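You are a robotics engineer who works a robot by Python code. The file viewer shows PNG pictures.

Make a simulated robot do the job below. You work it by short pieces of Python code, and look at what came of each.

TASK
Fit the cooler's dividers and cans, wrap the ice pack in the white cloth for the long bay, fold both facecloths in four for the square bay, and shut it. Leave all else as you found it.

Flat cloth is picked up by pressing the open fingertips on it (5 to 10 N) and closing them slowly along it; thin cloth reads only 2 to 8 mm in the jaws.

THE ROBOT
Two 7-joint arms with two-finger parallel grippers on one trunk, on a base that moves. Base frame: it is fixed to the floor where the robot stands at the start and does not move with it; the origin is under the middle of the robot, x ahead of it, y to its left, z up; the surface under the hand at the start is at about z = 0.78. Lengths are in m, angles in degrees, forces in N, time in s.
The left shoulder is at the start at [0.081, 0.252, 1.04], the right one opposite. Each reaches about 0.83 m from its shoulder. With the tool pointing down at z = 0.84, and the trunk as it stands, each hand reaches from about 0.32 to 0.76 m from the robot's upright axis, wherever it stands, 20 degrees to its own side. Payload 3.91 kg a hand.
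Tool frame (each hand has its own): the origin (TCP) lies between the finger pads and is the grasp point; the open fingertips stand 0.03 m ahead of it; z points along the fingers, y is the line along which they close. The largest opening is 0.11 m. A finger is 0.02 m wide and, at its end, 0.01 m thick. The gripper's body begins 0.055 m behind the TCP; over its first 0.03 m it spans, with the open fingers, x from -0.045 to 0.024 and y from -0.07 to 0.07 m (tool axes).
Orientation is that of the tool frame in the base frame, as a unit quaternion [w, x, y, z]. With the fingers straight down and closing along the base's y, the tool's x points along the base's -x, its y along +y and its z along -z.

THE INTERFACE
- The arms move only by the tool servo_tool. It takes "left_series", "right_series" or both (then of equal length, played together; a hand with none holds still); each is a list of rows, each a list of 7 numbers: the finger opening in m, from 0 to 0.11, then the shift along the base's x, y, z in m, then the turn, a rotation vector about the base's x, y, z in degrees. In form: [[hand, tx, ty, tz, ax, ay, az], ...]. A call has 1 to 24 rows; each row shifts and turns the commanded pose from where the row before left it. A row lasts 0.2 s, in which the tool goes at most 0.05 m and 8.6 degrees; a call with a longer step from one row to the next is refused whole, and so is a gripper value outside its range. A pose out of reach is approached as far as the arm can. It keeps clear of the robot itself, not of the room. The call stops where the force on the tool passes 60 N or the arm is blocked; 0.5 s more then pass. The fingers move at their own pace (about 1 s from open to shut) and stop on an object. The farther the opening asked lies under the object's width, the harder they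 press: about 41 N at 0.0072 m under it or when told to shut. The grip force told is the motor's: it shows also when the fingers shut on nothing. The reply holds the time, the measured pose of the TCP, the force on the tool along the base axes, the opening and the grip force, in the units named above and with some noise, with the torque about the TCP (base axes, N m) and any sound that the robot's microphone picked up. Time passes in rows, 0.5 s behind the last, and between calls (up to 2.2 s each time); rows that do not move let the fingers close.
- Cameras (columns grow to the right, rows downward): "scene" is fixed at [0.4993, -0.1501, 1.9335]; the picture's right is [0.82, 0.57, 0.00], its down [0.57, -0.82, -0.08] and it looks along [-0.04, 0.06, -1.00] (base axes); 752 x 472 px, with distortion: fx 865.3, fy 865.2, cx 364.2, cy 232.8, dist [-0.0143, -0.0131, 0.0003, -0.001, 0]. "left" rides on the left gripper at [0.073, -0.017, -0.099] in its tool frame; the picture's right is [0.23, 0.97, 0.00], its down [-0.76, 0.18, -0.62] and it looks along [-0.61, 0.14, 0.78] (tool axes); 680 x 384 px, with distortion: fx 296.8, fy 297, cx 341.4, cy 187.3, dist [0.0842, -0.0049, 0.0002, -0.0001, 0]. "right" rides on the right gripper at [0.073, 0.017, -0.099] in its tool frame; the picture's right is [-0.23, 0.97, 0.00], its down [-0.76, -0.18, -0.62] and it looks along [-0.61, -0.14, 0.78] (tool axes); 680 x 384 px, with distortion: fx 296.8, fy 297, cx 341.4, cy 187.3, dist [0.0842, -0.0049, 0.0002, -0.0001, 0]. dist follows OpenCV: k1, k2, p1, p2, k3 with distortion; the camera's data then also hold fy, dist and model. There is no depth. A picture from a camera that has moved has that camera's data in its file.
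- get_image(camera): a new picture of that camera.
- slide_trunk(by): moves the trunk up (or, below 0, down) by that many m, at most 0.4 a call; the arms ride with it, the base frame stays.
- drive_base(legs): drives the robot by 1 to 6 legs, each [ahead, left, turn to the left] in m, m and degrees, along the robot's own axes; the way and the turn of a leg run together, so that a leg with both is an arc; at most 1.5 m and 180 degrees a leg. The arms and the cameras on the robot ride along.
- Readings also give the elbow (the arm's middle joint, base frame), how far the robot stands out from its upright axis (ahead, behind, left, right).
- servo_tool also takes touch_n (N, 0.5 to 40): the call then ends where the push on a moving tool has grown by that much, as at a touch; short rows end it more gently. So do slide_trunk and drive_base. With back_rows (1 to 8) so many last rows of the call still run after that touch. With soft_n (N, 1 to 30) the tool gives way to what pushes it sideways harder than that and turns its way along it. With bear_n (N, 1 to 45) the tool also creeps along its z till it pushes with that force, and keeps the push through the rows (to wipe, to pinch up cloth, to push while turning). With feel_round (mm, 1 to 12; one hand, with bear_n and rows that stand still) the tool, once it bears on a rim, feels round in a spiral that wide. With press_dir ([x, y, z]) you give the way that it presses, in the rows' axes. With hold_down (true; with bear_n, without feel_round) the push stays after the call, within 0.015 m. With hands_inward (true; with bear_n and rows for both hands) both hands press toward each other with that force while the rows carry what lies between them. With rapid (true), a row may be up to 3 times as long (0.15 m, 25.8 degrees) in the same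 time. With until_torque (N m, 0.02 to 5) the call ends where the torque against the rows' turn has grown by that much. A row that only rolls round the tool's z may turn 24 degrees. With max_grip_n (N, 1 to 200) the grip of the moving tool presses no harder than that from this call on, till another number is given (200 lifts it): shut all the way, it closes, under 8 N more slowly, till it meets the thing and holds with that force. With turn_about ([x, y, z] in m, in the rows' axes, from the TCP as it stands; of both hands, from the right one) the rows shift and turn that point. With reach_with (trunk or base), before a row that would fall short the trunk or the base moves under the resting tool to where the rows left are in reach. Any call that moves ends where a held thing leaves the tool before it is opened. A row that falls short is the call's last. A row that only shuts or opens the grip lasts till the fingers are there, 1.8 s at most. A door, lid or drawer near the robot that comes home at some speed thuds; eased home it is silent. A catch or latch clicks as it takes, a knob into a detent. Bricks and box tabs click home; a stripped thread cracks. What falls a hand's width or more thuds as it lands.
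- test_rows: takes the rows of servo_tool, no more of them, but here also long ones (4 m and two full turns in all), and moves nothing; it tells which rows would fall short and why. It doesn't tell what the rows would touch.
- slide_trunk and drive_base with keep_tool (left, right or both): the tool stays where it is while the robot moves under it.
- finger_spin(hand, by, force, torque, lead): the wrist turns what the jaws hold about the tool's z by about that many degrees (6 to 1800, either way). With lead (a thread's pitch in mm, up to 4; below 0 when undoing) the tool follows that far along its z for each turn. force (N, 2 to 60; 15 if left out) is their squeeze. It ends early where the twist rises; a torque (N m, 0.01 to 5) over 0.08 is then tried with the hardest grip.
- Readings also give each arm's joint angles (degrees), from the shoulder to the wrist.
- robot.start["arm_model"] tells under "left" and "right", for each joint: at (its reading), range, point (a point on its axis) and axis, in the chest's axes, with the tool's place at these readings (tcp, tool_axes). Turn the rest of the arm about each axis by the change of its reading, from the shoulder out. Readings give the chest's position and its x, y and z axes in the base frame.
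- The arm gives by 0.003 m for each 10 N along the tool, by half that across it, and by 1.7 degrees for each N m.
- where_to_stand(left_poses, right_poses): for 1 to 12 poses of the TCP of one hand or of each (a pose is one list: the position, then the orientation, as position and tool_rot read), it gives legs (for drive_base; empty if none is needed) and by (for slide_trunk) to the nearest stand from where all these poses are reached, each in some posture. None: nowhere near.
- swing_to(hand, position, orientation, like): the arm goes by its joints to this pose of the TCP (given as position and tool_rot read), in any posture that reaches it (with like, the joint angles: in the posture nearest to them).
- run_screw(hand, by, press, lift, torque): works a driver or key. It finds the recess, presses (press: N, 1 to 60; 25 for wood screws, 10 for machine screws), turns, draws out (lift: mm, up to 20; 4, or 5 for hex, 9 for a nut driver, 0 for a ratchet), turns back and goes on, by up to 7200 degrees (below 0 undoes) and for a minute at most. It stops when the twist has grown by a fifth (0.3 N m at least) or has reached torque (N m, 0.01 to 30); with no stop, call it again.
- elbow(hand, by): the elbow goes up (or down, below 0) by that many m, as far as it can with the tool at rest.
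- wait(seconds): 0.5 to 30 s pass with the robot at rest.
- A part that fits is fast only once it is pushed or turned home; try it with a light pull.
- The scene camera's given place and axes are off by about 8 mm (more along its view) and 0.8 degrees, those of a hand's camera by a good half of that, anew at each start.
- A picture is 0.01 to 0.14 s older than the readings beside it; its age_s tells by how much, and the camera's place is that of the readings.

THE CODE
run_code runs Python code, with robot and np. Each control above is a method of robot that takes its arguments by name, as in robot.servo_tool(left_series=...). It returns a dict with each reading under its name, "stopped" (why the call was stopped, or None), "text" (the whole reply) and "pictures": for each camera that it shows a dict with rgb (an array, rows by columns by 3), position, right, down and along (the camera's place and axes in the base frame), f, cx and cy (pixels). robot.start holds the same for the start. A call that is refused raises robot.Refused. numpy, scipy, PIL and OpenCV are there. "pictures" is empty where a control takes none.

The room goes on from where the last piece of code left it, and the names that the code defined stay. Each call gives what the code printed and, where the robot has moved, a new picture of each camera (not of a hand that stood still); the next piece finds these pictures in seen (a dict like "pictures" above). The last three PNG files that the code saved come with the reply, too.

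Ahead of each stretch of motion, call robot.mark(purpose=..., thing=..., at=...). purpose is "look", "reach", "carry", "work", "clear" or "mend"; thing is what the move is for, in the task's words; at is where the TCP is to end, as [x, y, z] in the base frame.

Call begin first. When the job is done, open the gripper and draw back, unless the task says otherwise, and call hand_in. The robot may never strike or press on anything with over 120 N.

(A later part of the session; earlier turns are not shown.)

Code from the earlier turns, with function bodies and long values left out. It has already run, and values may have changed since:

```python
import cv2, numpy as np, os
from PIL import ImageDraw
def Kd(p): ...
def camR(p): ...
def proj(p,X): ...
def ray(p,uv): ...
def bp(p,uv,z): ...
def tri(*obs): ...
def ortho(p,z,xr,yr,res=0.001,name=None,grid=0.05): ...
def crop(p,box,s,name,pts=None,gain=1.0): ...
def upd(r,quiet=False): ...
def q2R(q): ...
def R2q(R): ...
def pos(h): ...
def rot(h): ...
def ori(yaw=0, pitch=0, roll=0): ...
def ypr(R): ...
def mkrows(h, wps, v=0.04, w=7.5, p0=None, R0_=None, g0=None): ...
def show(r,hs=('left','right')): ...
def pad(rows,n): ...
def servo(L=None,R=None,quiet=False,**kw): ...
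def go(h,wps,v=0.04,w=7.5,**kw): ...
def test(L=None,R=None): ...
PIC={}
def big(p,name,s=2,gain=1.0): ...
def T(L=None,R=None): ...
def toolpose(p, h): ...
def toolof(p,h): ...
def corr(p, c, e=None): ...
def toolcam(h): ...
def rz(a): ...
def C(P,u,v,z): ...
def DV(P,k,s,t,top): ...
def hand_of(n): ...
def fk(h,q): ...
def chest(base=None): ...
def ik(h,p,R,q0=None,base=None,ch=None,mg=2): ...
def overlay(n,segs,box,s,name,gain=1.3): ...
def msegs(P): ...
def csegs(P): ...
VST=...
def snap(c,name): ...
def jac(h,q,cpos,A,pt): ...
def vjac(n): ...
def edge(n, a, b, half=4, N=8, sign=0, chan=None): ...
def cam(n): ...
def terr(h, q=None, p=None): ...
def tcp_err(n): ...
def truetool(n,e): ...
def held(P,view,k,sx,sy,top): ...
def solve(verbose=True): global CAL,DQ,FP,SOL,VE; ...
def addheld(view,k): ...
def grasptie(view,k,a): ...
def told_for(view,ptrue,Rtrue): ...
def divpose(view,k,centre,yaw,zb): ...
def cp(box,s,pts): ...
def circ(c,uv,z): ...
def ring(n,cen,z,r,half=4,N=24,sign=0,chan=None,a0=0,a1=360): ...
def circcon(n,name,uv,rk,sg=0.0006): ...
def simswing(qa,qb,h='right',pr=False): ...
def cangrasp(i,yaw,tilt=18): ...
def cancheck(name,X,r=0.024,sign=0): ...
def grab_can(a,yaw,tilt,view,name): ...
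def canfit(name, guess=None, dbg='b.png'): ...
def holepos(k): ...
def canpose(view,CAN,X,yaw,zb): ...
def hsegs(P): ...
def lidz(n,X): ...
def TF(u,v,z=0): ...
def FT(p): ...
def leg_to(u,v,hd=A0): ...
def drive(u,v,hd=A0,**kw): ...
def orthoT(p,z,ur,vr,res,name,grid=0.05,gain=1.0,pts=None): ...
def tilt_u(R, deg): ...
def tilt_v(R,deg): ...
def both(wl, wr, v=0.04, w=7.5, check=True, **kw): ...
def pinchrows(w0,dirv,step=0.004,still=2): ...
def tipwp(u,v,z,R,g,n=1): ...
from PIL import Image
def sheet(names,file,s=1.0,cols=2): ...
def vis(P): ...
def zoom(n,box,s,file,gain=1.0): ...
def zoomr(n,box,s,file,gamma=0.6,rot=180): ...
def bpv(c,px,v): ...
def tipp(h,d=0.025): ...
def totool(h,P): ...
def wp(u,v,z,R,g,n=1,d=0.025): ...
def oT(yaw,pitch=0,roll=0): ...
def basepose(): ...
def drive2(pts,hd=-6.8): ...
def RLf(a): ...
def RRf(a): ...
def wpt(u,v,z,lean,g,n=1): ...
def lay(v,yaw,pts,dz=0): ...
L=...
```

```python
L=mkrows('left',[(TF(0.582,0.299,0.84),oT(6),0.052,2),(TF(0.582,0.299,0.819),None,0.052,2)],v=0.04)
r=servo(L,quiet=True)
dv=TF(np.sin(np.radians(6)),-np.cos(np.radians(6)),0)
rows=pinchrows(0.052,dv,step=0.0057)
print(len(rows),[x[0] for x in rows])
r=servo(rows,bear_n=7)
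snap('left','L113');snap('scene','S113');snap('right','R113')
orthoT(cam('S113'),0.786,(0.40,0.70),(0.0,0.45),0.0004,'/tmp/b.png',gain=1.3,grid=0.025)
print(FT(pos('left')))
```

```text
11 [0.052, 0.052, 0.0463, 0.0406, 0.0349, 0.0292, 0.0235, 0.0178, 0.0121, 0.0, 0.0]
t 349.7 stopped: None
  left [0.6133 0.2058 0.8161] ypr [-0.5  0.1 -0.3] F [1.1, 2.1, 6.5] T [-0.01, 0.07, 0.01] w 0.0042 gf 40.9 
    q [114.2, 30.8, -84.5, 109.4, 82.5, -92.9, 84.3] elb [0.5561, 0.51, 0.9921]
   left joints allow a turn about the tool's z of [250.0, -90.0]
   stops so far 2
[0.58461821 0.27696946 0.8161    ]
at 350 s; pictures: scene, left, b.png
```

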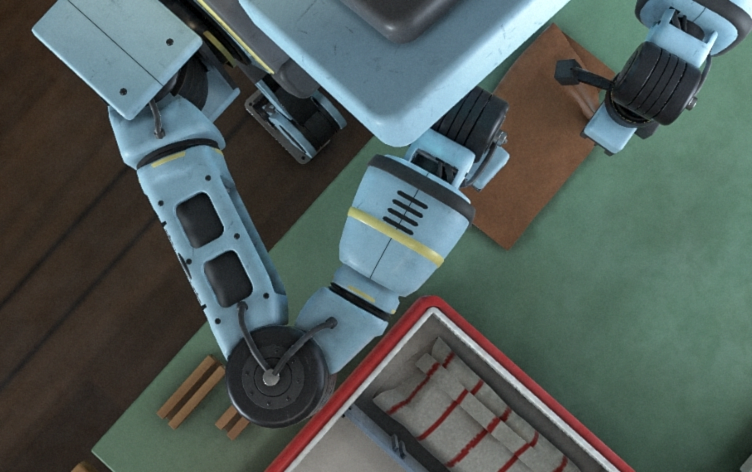

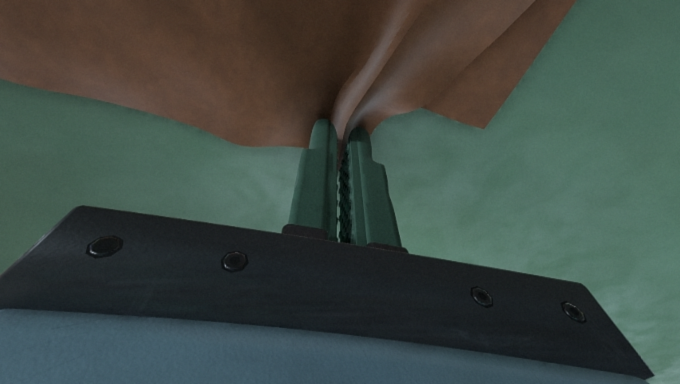

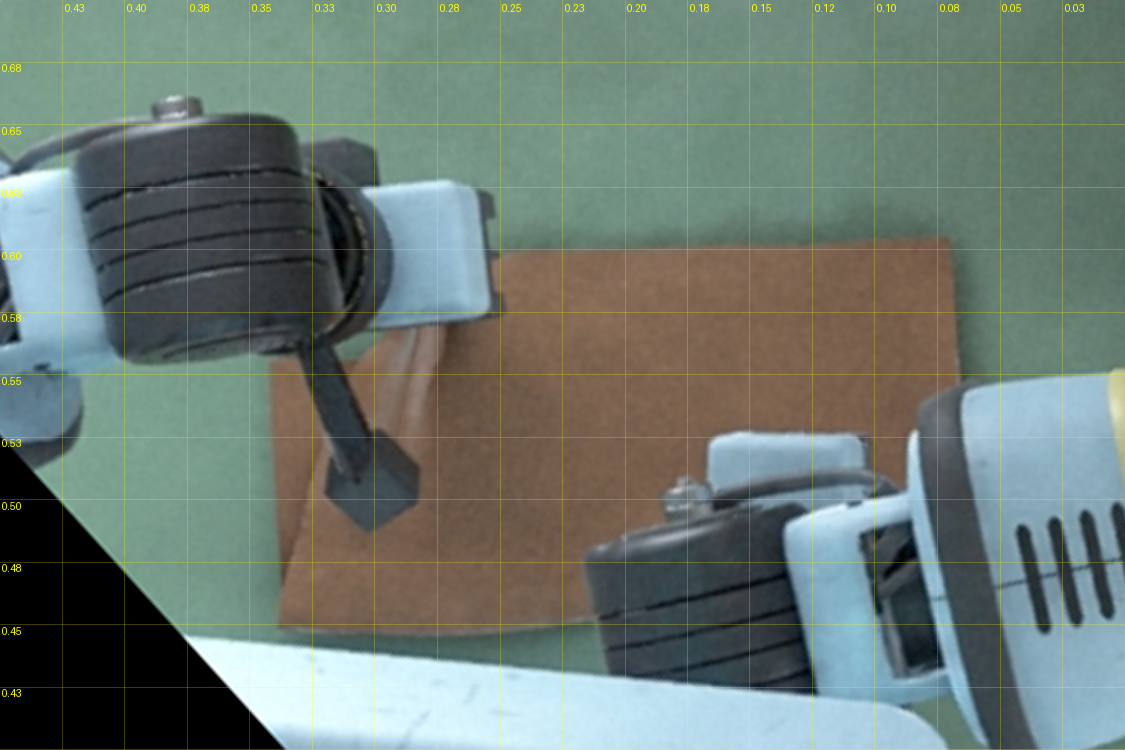

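```python
L=mkrows('left',[(TF(0.578,0.278,0.845),None,0.0,2),(TF(0.562,0.280,0.866),None,0.0,2),(TF(0.545,0.282,0.858),None,0.0,2)],v=0.04)
r=servo(L)
snap('left','L114');snap('scene','S114');snap('right','R114')
orthoT(cam('S114'),0.786,(0.40,0.70),(0.0,0.45),0.0004,'/tmp/b.png',gain=1.3,grid=0.025)
orthoT(cam('L114'),0.786,(0.40,0.70),(0.0,0.45),0.0004,'/tmp/c.png',gain=1.5,grid=0.025)
zoom('R114',(120,0,420,200),3.5,'/tmp/a.png',1.5)
```

```text
t 351.4 stopped: None
  left [0.5742 0.2145 0.8545] ypr [-0.9 -0.1 -0. ] F [0.0, 0.0, 0.0] T [-0.03, -0.02, 0.04] w 0.0039 gf 41.2 
    q [116.6, 32.8, -81.1, 118.3, 87.3, -97.2, 90.8] elb [0.5541, 0.52, 1.0069]
   left joints allow a turn about the tool's z of [260.0, -80.0]
   stops so far 2
at 352 s; pictures: scene, left, b.png, c.png, a.png
```

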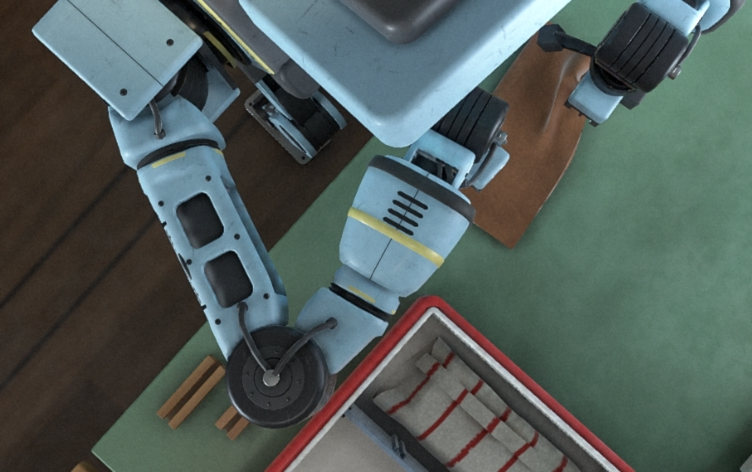

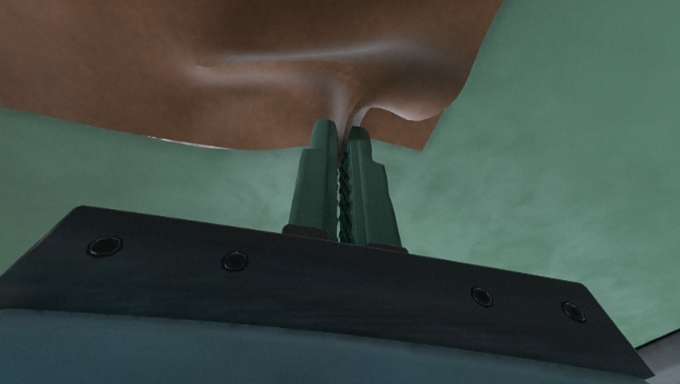

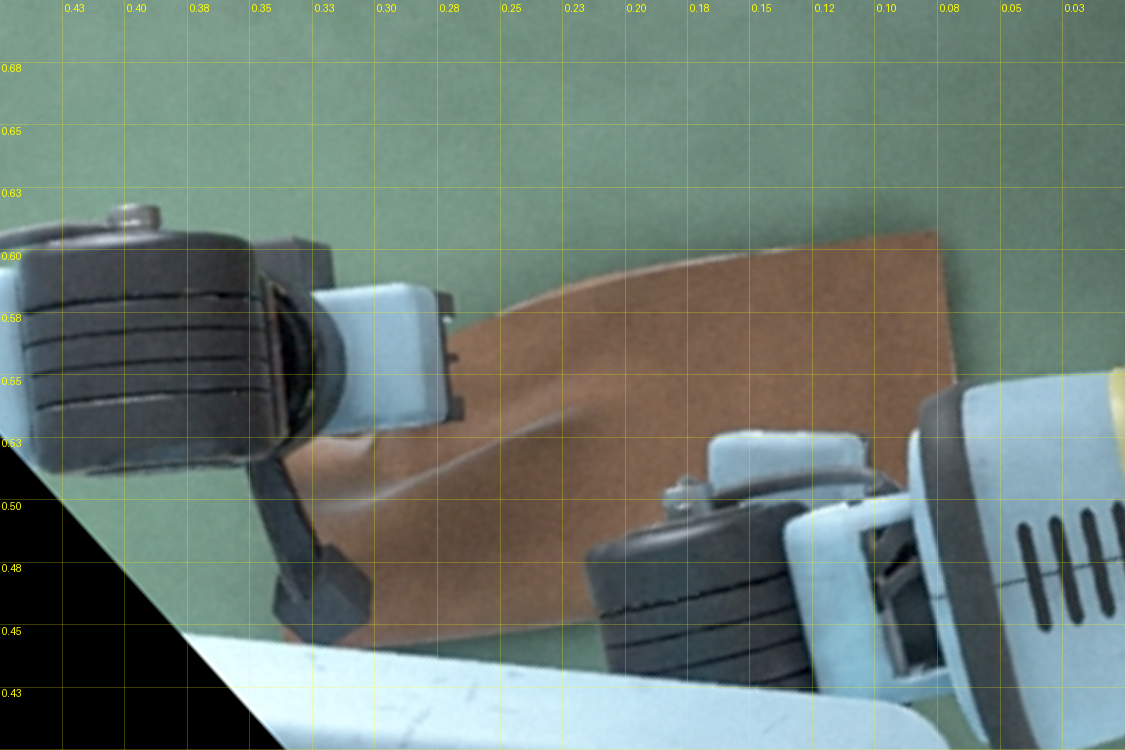

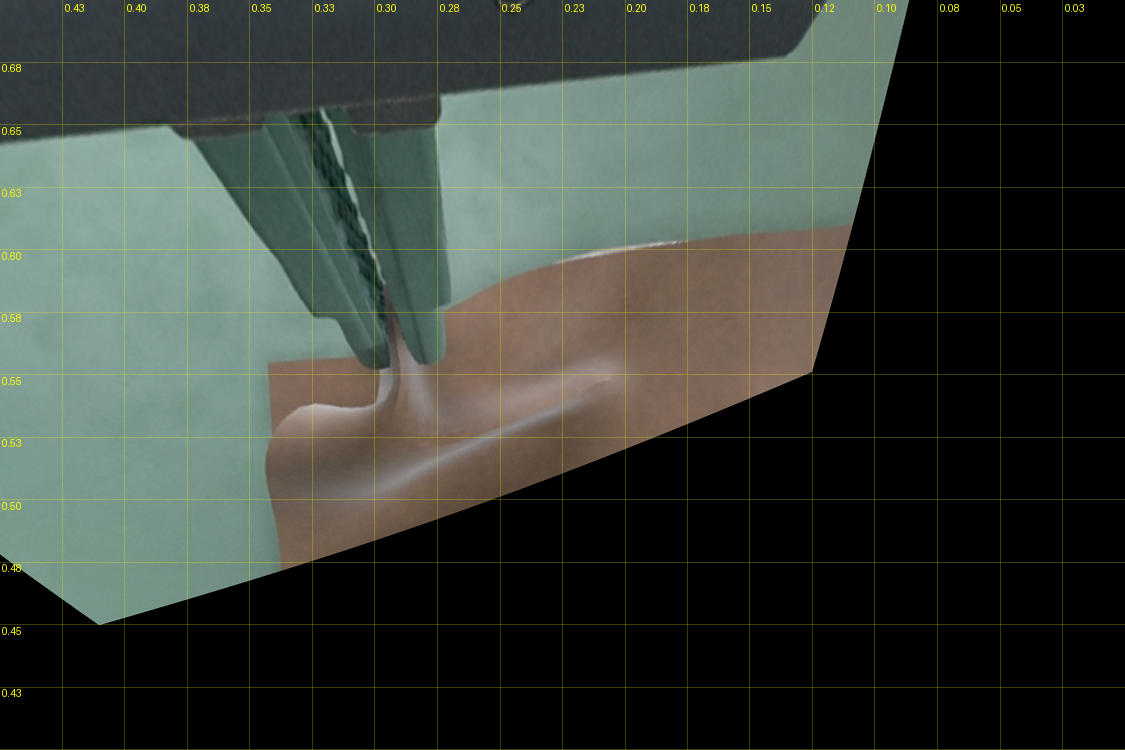

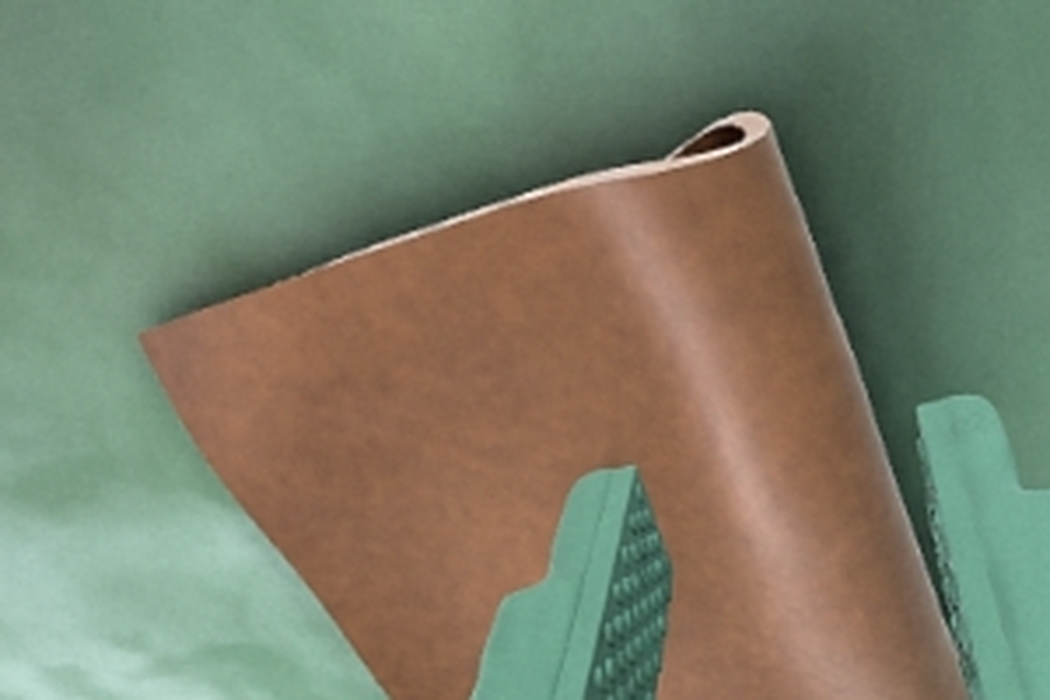

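```python
c=cam('R114')
for z in (0.79,0.80,0.81): print(z,np.round(FT(bp(c,(340,35),z)),3),np.round(FT(bp(c,(311,46),z)),3),np.round(FT(bp(c,(160,96),z)),3))
orthoT(c,0.788,(0.40,0.70),(0.0,0.30),0.0004,'/tmp/c.png',gain=1.5,grid=0.025)
print(FT(c['position']))
zoom('R106',(270,0,410,140),6,'/tmp/a.png',1.7)
zoom('L106',(280,0,420,140),6,'/tmp/b.png',1.7)
```

```text
0.79 [0.472 0.066 0.79 ] [0.49  0.068 0.79 ] [0.601 0.076 0.79 ]
0.8 [0.47  0.064 0.8  ] [0.488 0.065 0.8  ] [0.593 0.073 0.8  ]
0.81 [0.469 0.062 0.81 ] [0.486 0.063 0.81 ] [0.586 0.071 0.81 ]
[0.4491175  0.02612806 0.98414045]
at 352 s; pictures: c.png, a.png, b.png
```

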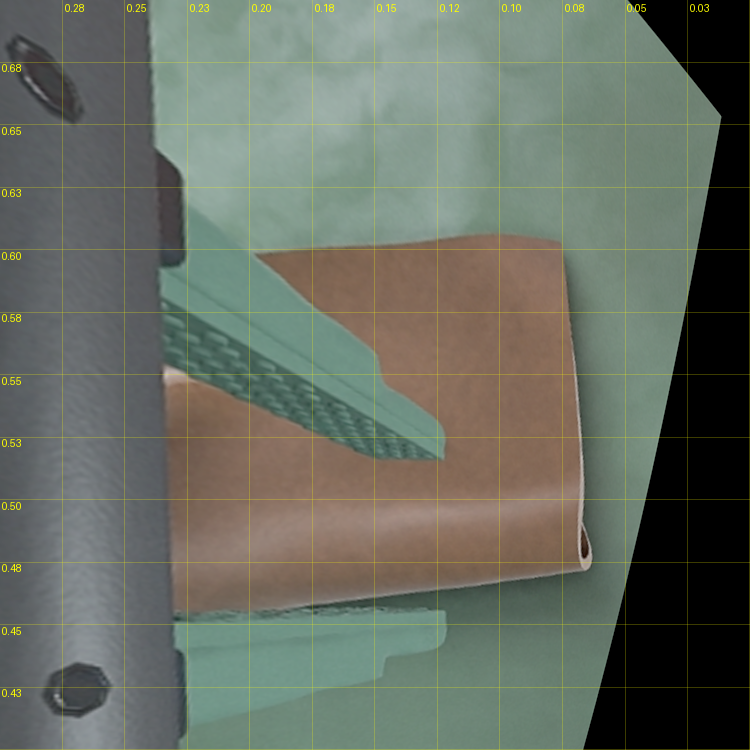

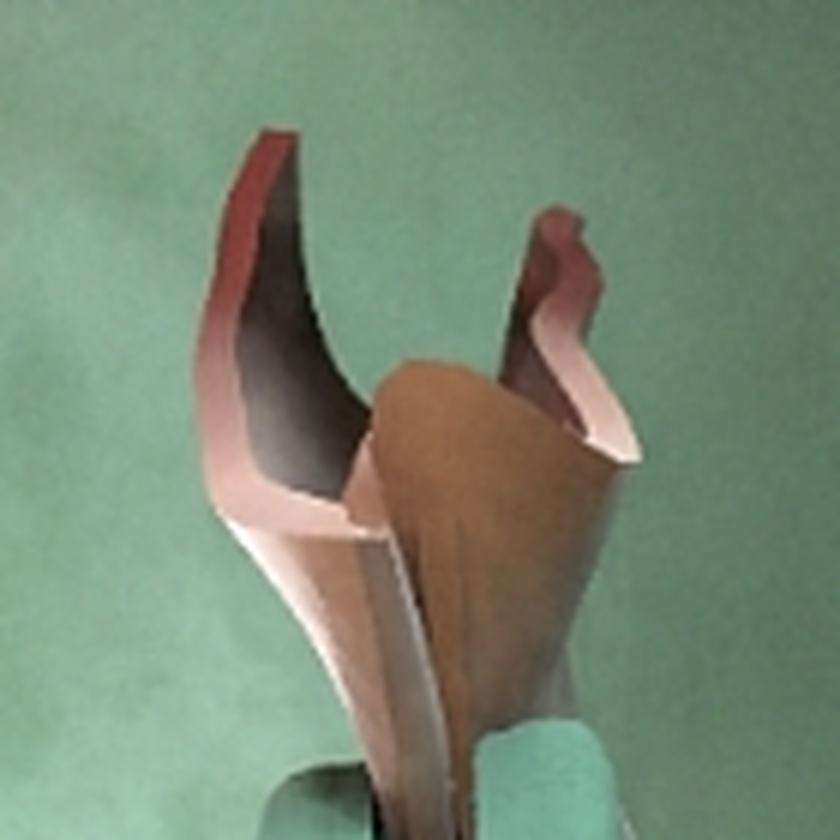

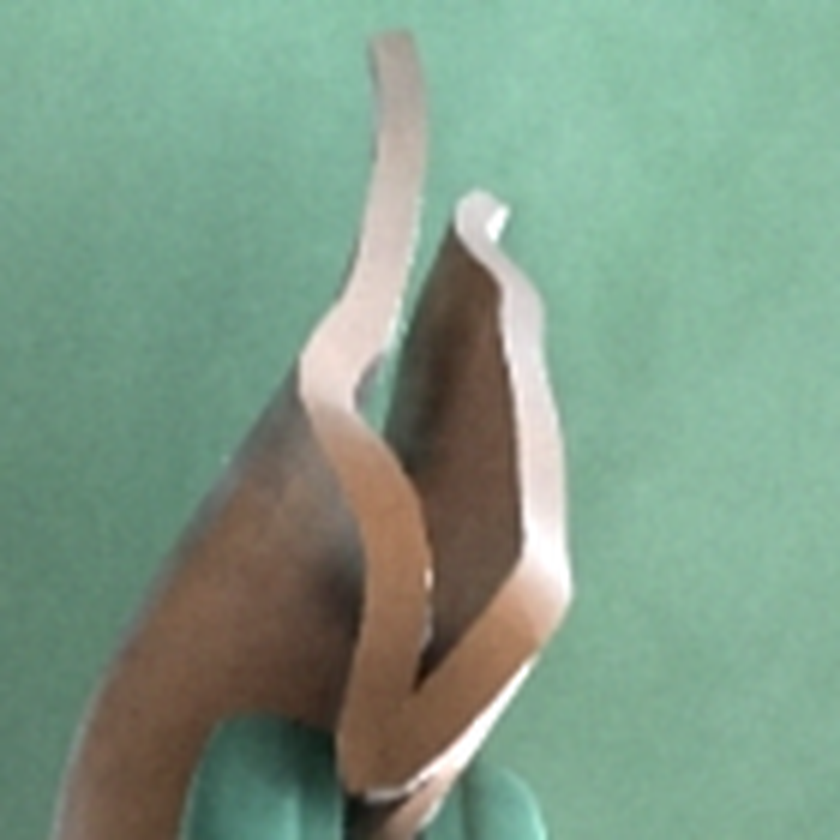

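```python
robot.mark(purpose='mend',thing='brown facecloth',at=[float(a) for a in TF(0.598,0.110,0.815)])
tl=FT(tipp('left',0.03)); print(tl)
wl=[wp(0.552,0.281,0.82,tilt_v(oT(6),9),0.0,1,d=0.03),wp(0.56,0.28,0.812,tilt_v(oT(6),17),0.0,1,d=0.03)]
wr=[(TF(0.54,0.10,0.875),oT(45),0.046),(TF(0.598,0.108,0.852),oT(2),0.046)]
r=both(wl,wr,v=0.04,w=8.5)
snap('left','L115');snap('scene','S115');snap('right','R115')
orthoT(cam('R115'),0.786,(0.45,0.70),(0.0,0.35),0.0004,'/tmp/c.png',gain=1.5,grid=0.025)
```

```text
[0.54470351 0.28097203 0.82450006]
t 354.5 stopped: None
  left [0.5894 0.2205 0.8406] ypr [ -0.7  -1.5 -17. ] F [0.3, 0.0, 0.1] T [0.13, 0.01, 0.0] w 0.0039 gf 40.6 
    q [110.2, 42.9, -77.1, 119.7, 87.2, -81.4, 81.7] elb [0.524, 0.5742, 0.9831]
  right [0.6077 0.0365 0.8522] ypr [-4.5 -0.2  0.1] F [0.4, -0.1, 0.2] T [0.0, 0.05, 0.0] w 0.0459 gf 0.0 
    q [126.0, 24.3, -92.1, 102.8, 92.1, -88.4, 76.0] elb [0.483, -0.246, 1.05]
   left joints allow a turn about the tool's z of [250.0, -90.0]
   right joints allow a turn about the tool's z of [90.0, -240.0]
   stops so far 2
at 354 s; pictures: scene, right, left, c.png
```

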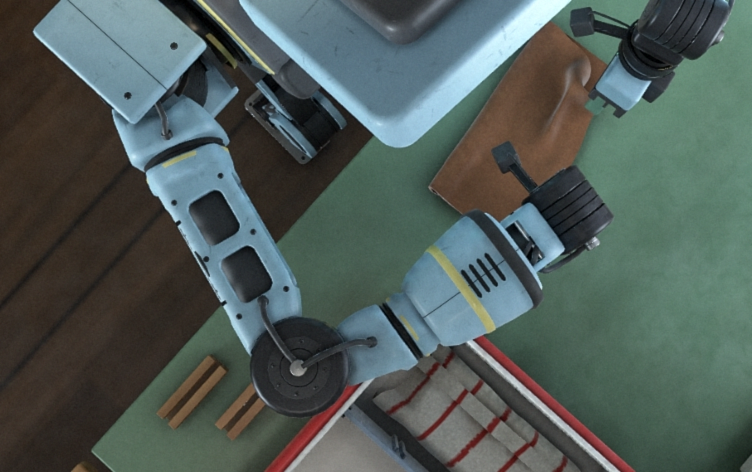

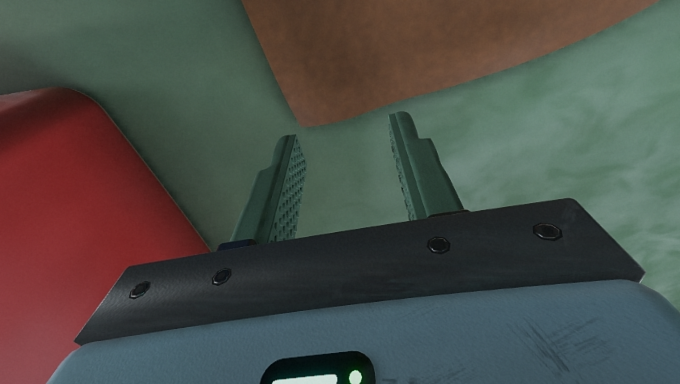

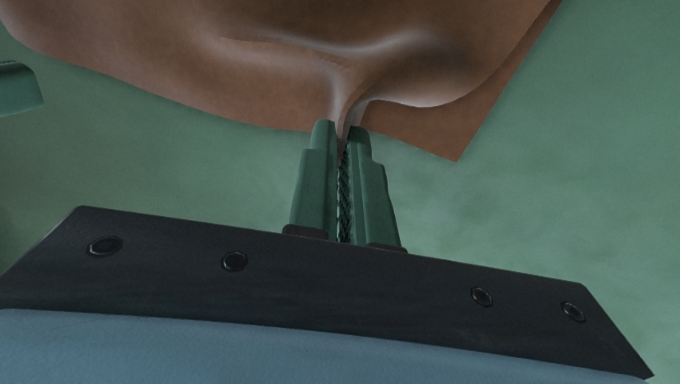

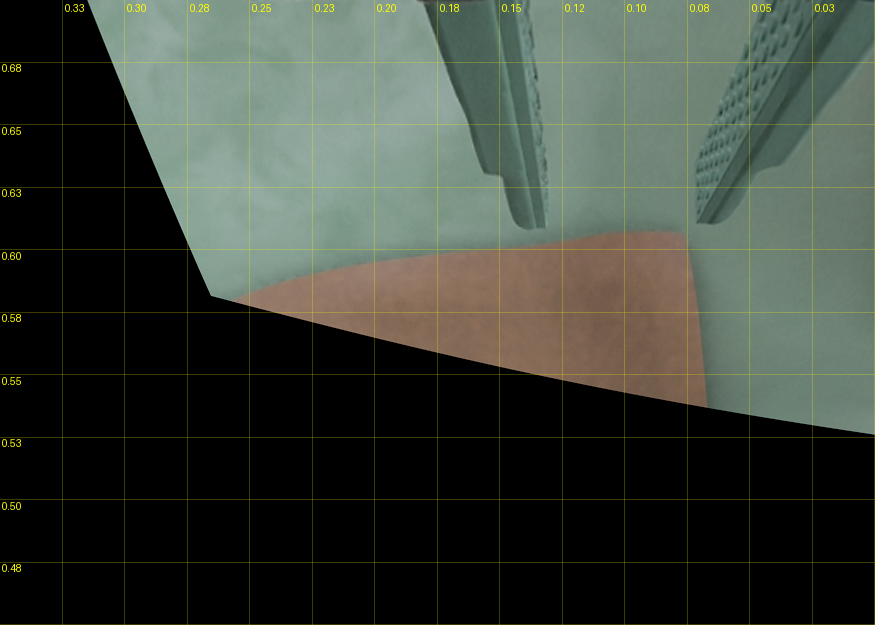

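```python
def enh(n,z,ur,vr,res,file,lo=2,hi=98):
    im=orthoT(cam(n),z,ur,vr,res,None).astype(float)
    m=(im[...,0]>im[...,1]*1.15)&(im[...,0]>40)
    g=cv2.GaussianBlur(im[...,0],(0,0),2.5); a,b=np.percentile(g[m],[lo,hi])
    o=np.clip((g-a)/(b-a),0,1)*255; o[~m]=0
    I=Image.fromarray(o.astype('uint8')).convert('RGB'); D=ImageDraw.Draw(I,'RGBA')
    for x in np.arange(np.ceil(ur[0]/0.02)*0.02,ur[1],0.02):
        r=(ur[1]-x)/res; D.line([(0,r),(I.width,r)],fill=(255,255,0,50)); D.text((2,r),f'{x:.2f}',fill=(255,255,0,255))
    for y in np.arange(np.ceil(vr[0]/0.02)*0.02,vr[1],0.02):
        c=(vr[1]-y)/res; D.line([(c,0),(c,I.height)],fill=(255,255,0,50)); D.text((c+2,2),f'{y:.2f}',fill=(255,255,0,255))
    I.save(file)
enh('S112',0.787,(0.42,0.64),(0.03,0.38),0.00035,'/tmp/a.png')
enh('R112',0.787,(0.42,0.64),(0.03,0.38),0.00035,'/tmp/b.png')
enh('L115',0.785,(0.42,0.64),(0.03,0.38),0.00035,'/tmp/c.png')
for n,ps in(('L115',[(457,161),(373,135)]),('L113',[(485,129),(428,108)]),('L114',[(422,151),(368,139)])):
    print(n,[np.round(FT(bp(cam(n),p,0.785)),4) for p in ps])
```

```text
L115 [array([0.5546, 0.3429, 0.785 ]), array([0.5618, 0.2961, 0.785 ])]
L113 [array([0.5567, 0.342 , 0.785 ]), array([0.5563, 0.3117, 0.785 ])]
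L114 [array([0.5558, 0.344 , 0.785 ]), array([0.5592, 0.3074, 0.785 ])]
at 354 s; pictures: a.png, b.png, c.png
```

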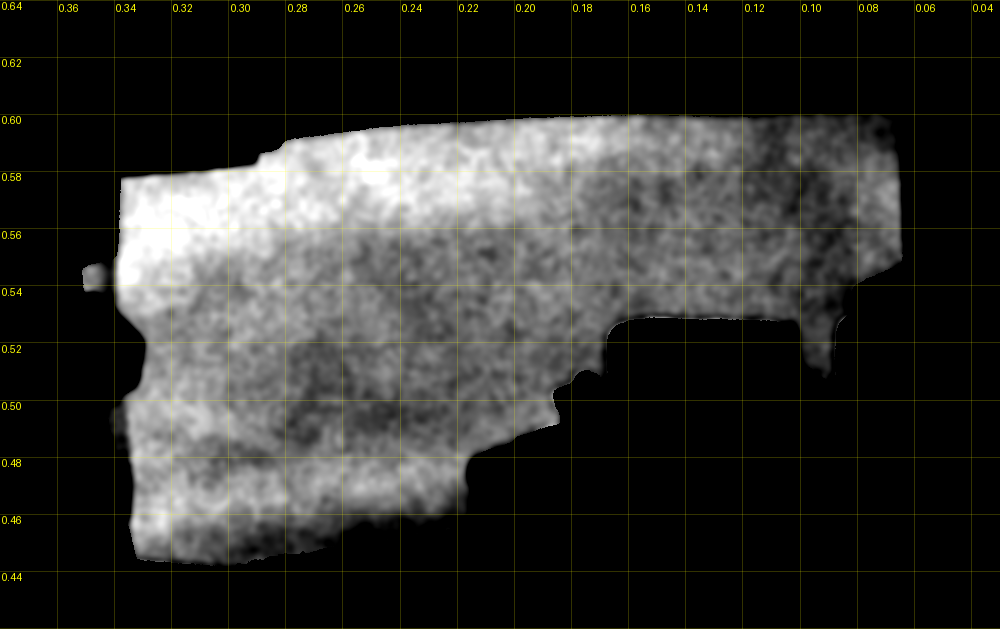

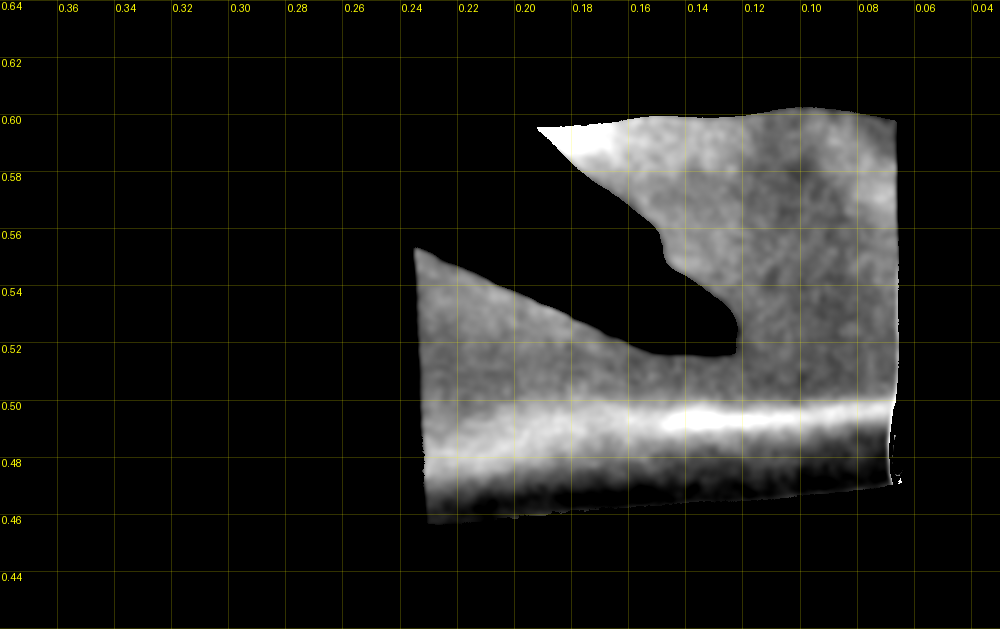

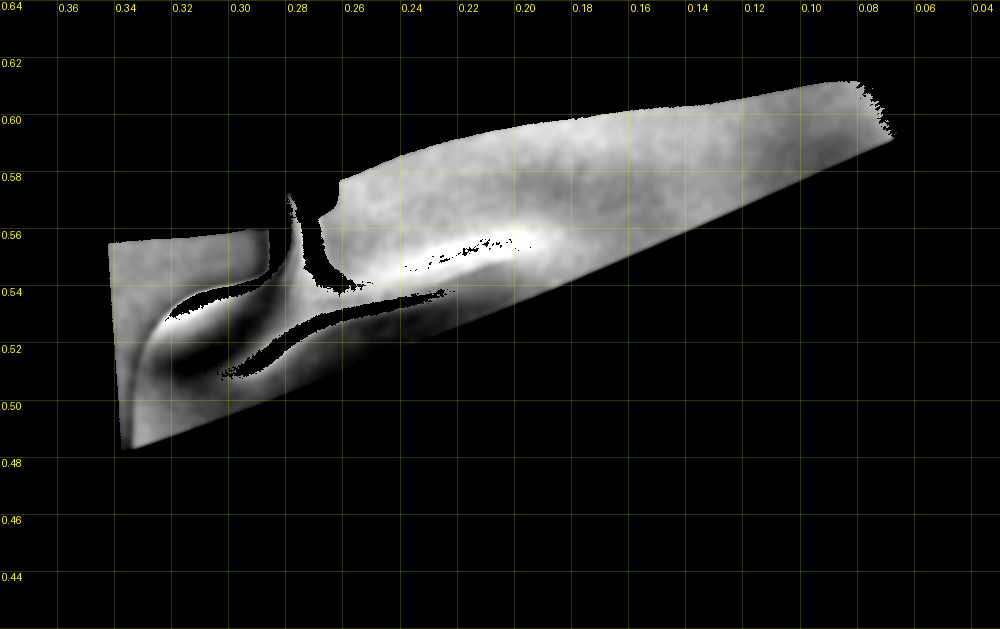

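```python
robot.mark(purpose='mend',thing='brown facecloth',at=[float(a) for a in TF(0.549,0.283,0.819)])
L=mkrows('left',[wp(0.548,0.282,0.812,tilt_v(oT(8),7),0.0,2,d=0.03),(TF(0.548,0.283,0.8215),oT(9),0.0,3)],v=0.03)
print(T(L))
r=servo(L)
snap('left','L116');snap('scene','S116');snap('right','R116')
orthoT(cam('S116'),0.786,(0.40,0.70),(0.0,0.45),0.0004,'/tmp/b.png',gain=1.3,grid=0.025)
orthoT(cam('L116'),0.786,(0.45,0.65),(0.15,0.40),0.0003,'/tmp/c.png',gain=1.6,grid=0.01)
```

```text
every row is in reach
t 355.9 stopped: None
  left [0.5787 0.2151 0.8217] ypr [ 1.7 -0.1 -0.1] F [0.0, -0.1, 1.2] T [-0.1, 0.03, -0.02] w 0.0039 gf 40.6 
    q [114.0, 33.2, -83.9, 117.3, 83.3, -94.3, 92.0] elb [0.551, 0.5221, 0.992]
   left joints allow a turn about the tool's z of [260.0, -80.0]
   stops so far 2
at 356 s; pictures: scene, left, b.png, c.png
```

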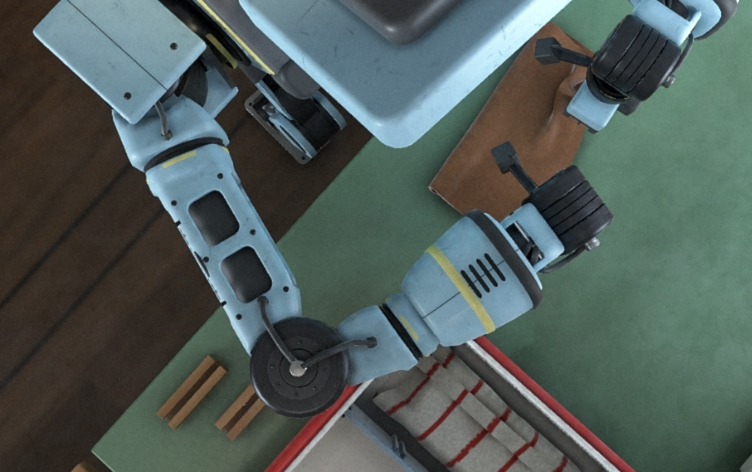

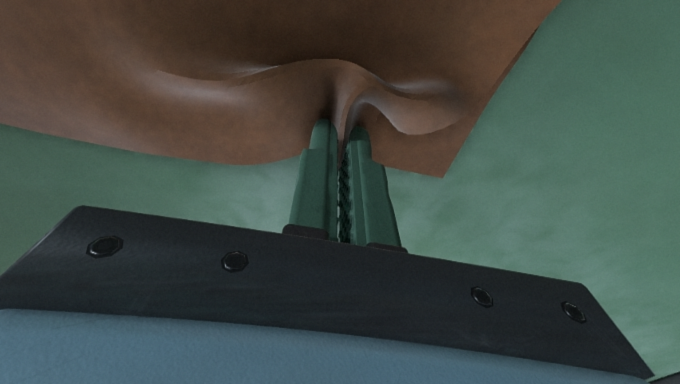

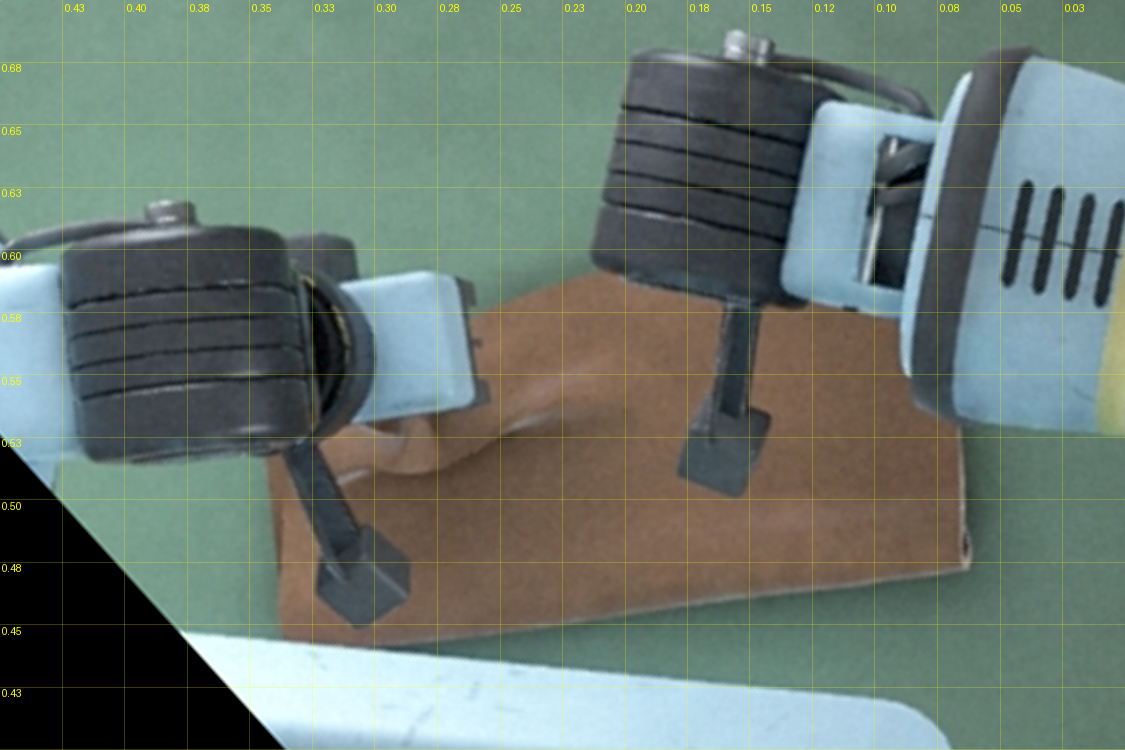

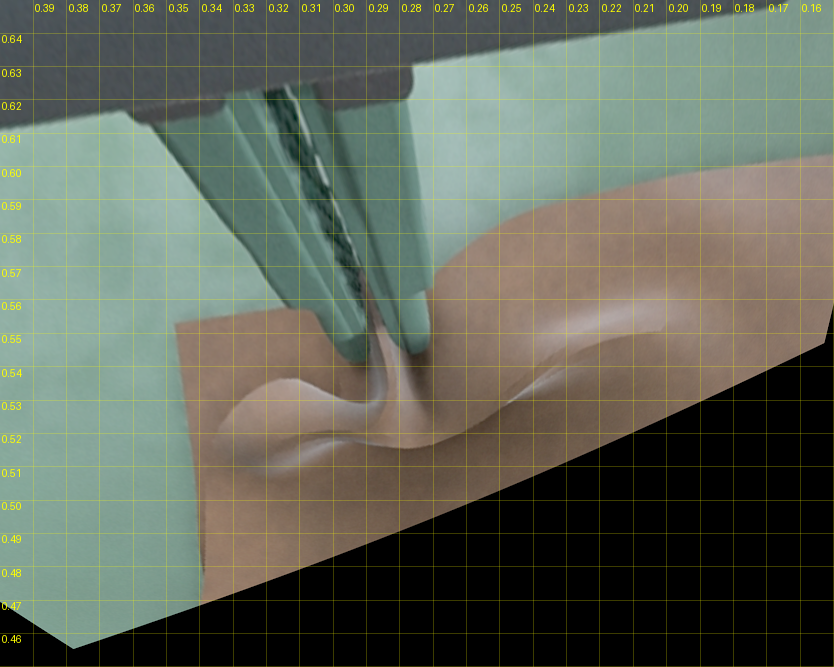

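```python
dv=TF(-np.sin(np.radians(9)),np.cos(np.radians(9)),0)
ws=[0.0,0.014,0.022,0.030,0.038,0.046,0.046]; rows=[]; pw=0.004
for w in ws:
    d=dv*(max(w,0.004)-pw)/2; pw=max(w,0.004); rows.append([w,float(d[0]),float(d[1]),0,0,0,0])
r=servo(rows,bear_n=5)
snap('left','L117');snap('scene','S117')
orthoT(cam('S117'),0.786,(0.40,0.70),(0.0,0.45),0.0004,'/tmp/b.png',gain=1.3,grid=0.025)
zoom('L117',(180,20,540,230),3,'/tmp/c.png',1.7)
print(FT(pos('left')))
```

```text
t 357.7 stopped: None
  left [0.5779 0.2369 0.8217] ypr [ 2.2 -0.3 -0.2] F [0.5, -0.4, 0.9] T [0.0, 0.01, 0.01] w 0.0459 gf 0.0 
    q [113.6, 37.1, -83.3, 119.6, 83.6, -94.3, 90.9] elb [0.5419, 0.5429, 0.992]
   left joints allow a turn about the tool's z of [260.0, -80.0]
   stops so far 2
[0.54578487 0.30365918 0.8217    ]
at 358 s; pictures: scene, left, b.png, c.png
```

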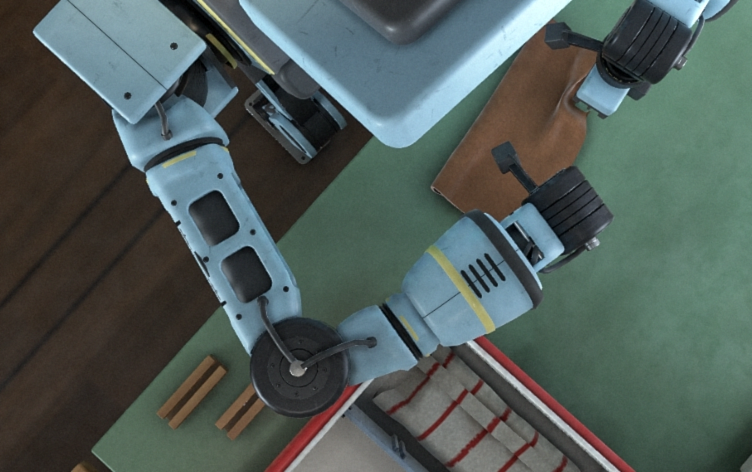

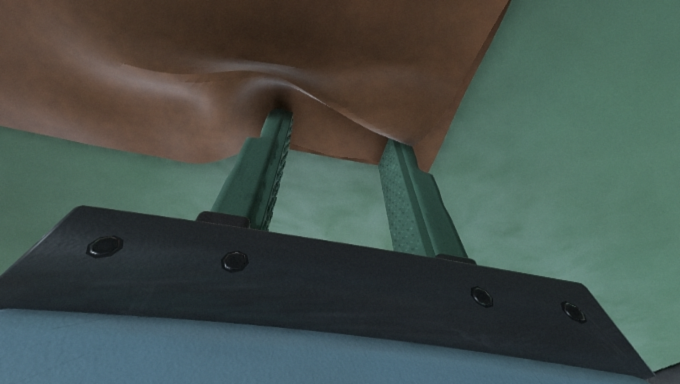

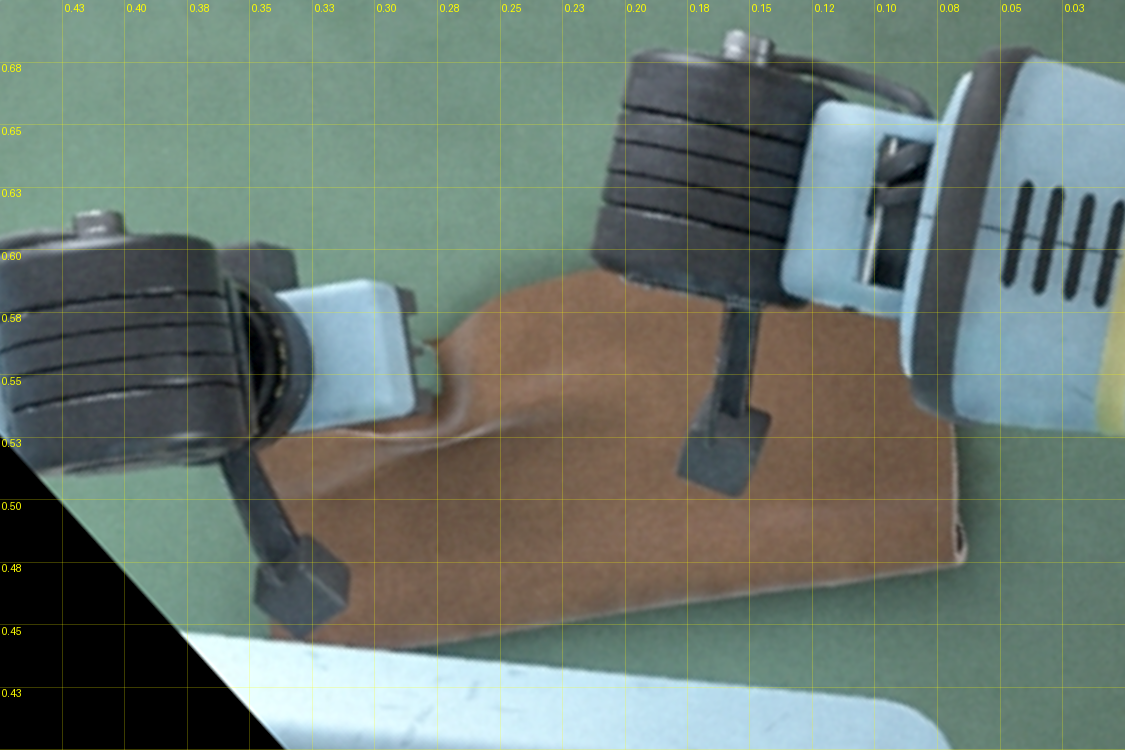

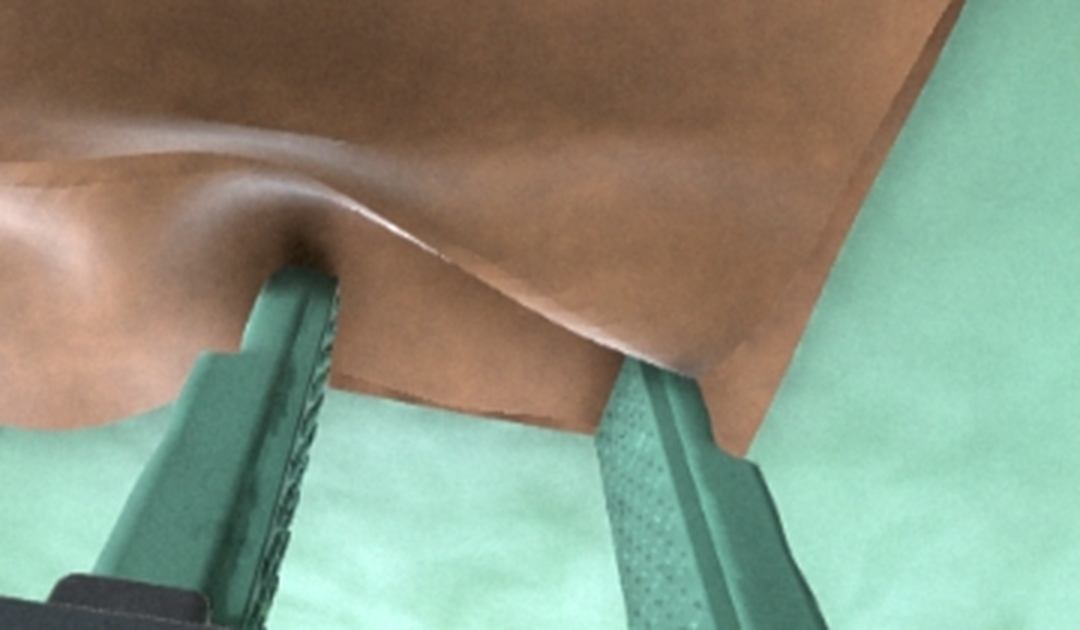

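```python
rows=pinchrows(0.046,-dv,step=0.0056,still=3)
print([x[0] for x in rows])
r=servo(rows,bear_n=8)
snap('left','L118');snap('scene','S118')
zoom('L118',(180,20,540,230),3,'/tmp/c.png',1.7)
print(FT(pos('left')))
```

```text
[0.046, 0.046, 0.046, 0.0404, 0.0348, 0.0292, 0.0236, 0.018, 0.0124, 0.0, 0.0]
t 360.1 stopped: None
  left [0.5783 0.2155 0.8184] ypr [ 2.1 -0.1  0.1] F [0.0, 2.7, 7.9] T [0.08, 0.03, -0.02] w 0.0066 gf 19.0 
    q [113.2, 33.1, -83.6, 117.3, 82.6, -94.6, 92.3] elb [0.5511, 0.5221, 0.9881]
   left joints allow a turn about the tool's z of [260.0, -80.0]
   stops so far 2
[0.5487159  0.28245708 0.8184    ]
at 360 s; pictures: scene, left, c.png
```

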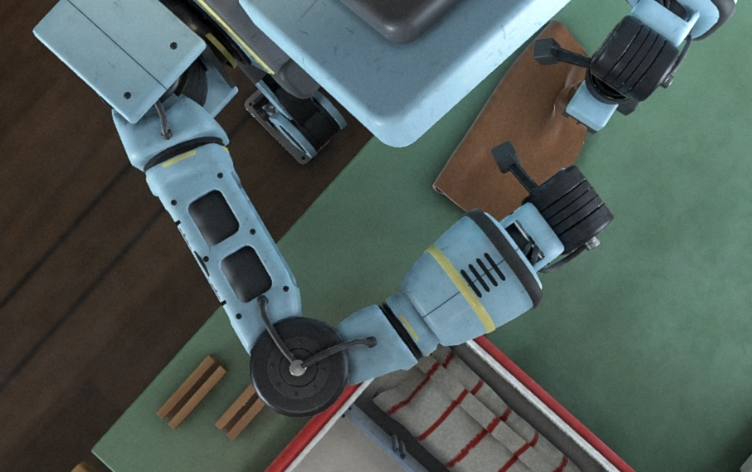

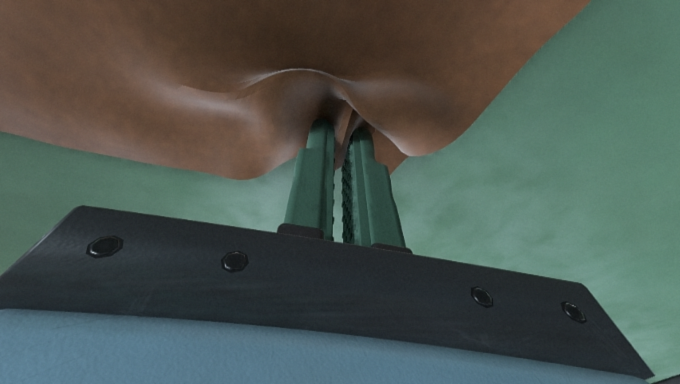

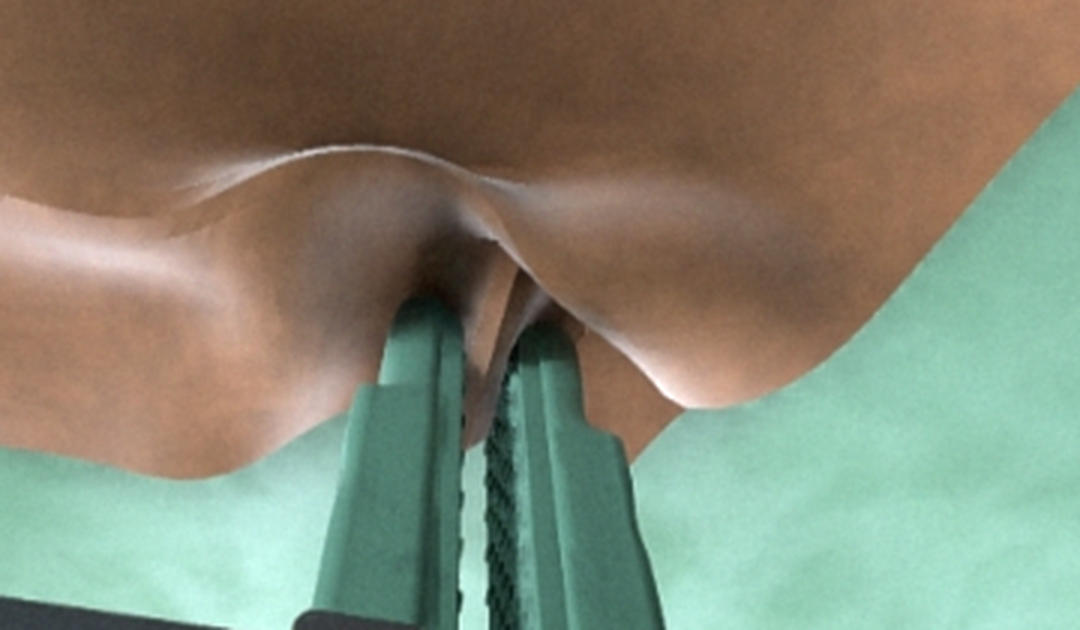

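```python
snap('right','R118')
orthoT(cam('R118'),0.787,(0.50,0.66),(0.03,0.28),0.0003,'/tmp/c.png',gain=1.6,grid=0.01)
```

```text
at 360 s; pictures: c.png
```

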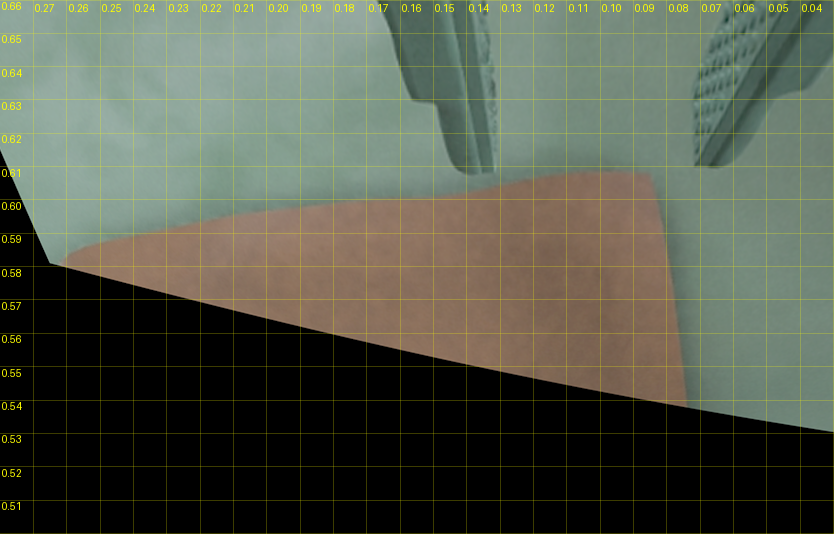

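```python
wl=[wp(0.549,0.283,0.797,tilt_v(oT(9),10),0.0,2,d=0.03),wp(0.549,0.284,0.799,tilt_v(oT(9),21),0.0,2,d=0.03)]
wr=[(TF(0.588,0.118,0.845),oT(6),0.046,2),(TF(0.583,0.126,0.8205),oT(8),0.046,2)]
r=both(wl,wr,v=0.04)
if r is not None and not r['stopped']:
    dv=TF(-np.sin(np.radians(8)),np.cos(np.radians(8)),0)
    rows=pinchrows(0.046,dv,step=0.0056,still=2)
    t=T(None,rows); print(t)
    if 'every' in t: r=servo(None,rows,bear_n=8)
snap('left','L119');snap('scene','S119');snap('right','R119')
print(FT(pos('right')))
```

```text
t 361.4 stopped: None
  left [0.58   0.2273 0.8245] ypr [  1.6  -3.  -20.7] F [0.0, 0.3, 0.3] T [0.05, -0.02, -0.01] w 0.006 gf 16.7 
    q [105.2, 46.2, -75.2, 122.2, 85.6, -77.6, 82.4] elb [0.5078, 0.5911, 0.966]
  right [0.5937 0.0565 0.8202] ypr [ 0.9 -0.2  0.1] F [0.2, -0.1, 0.4] T [-0.01, 0.01, 0.0] w 0.0459 gf 0.0 
    q [123.6, 21.9, -94.7, 104.2, 89.0, -85.4, 74.6] elb [0.4889, -0.2332, 1.035]
   left joints allow a turn about the tool's z of [250.0, -90.0]
   right joints allow a turn about the tool's z of [100.0, -240.0]
   stops so far 2
every row is in reach
t 363.7 stopped: None
  right [0.5931 0.0769 0.8166] ypr [1.  0.3 0.2] F [0.3, -2.5, 8.6] T [-0.05, 0.02, -0.02] w 0.0042 gf 41.1 
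    q [122.8, 18.7, -94.5, 102.7, 87.8, -85.3, 76.3] elb [0.4962, -0.2162, 1.031]
   right joints allow a turn about the tool's z of [90.0, -240.0]
   stops so far 2
[0.57982258 0.14658444 0.8166    ]
at 364 s; pictures: scene, right, left
```

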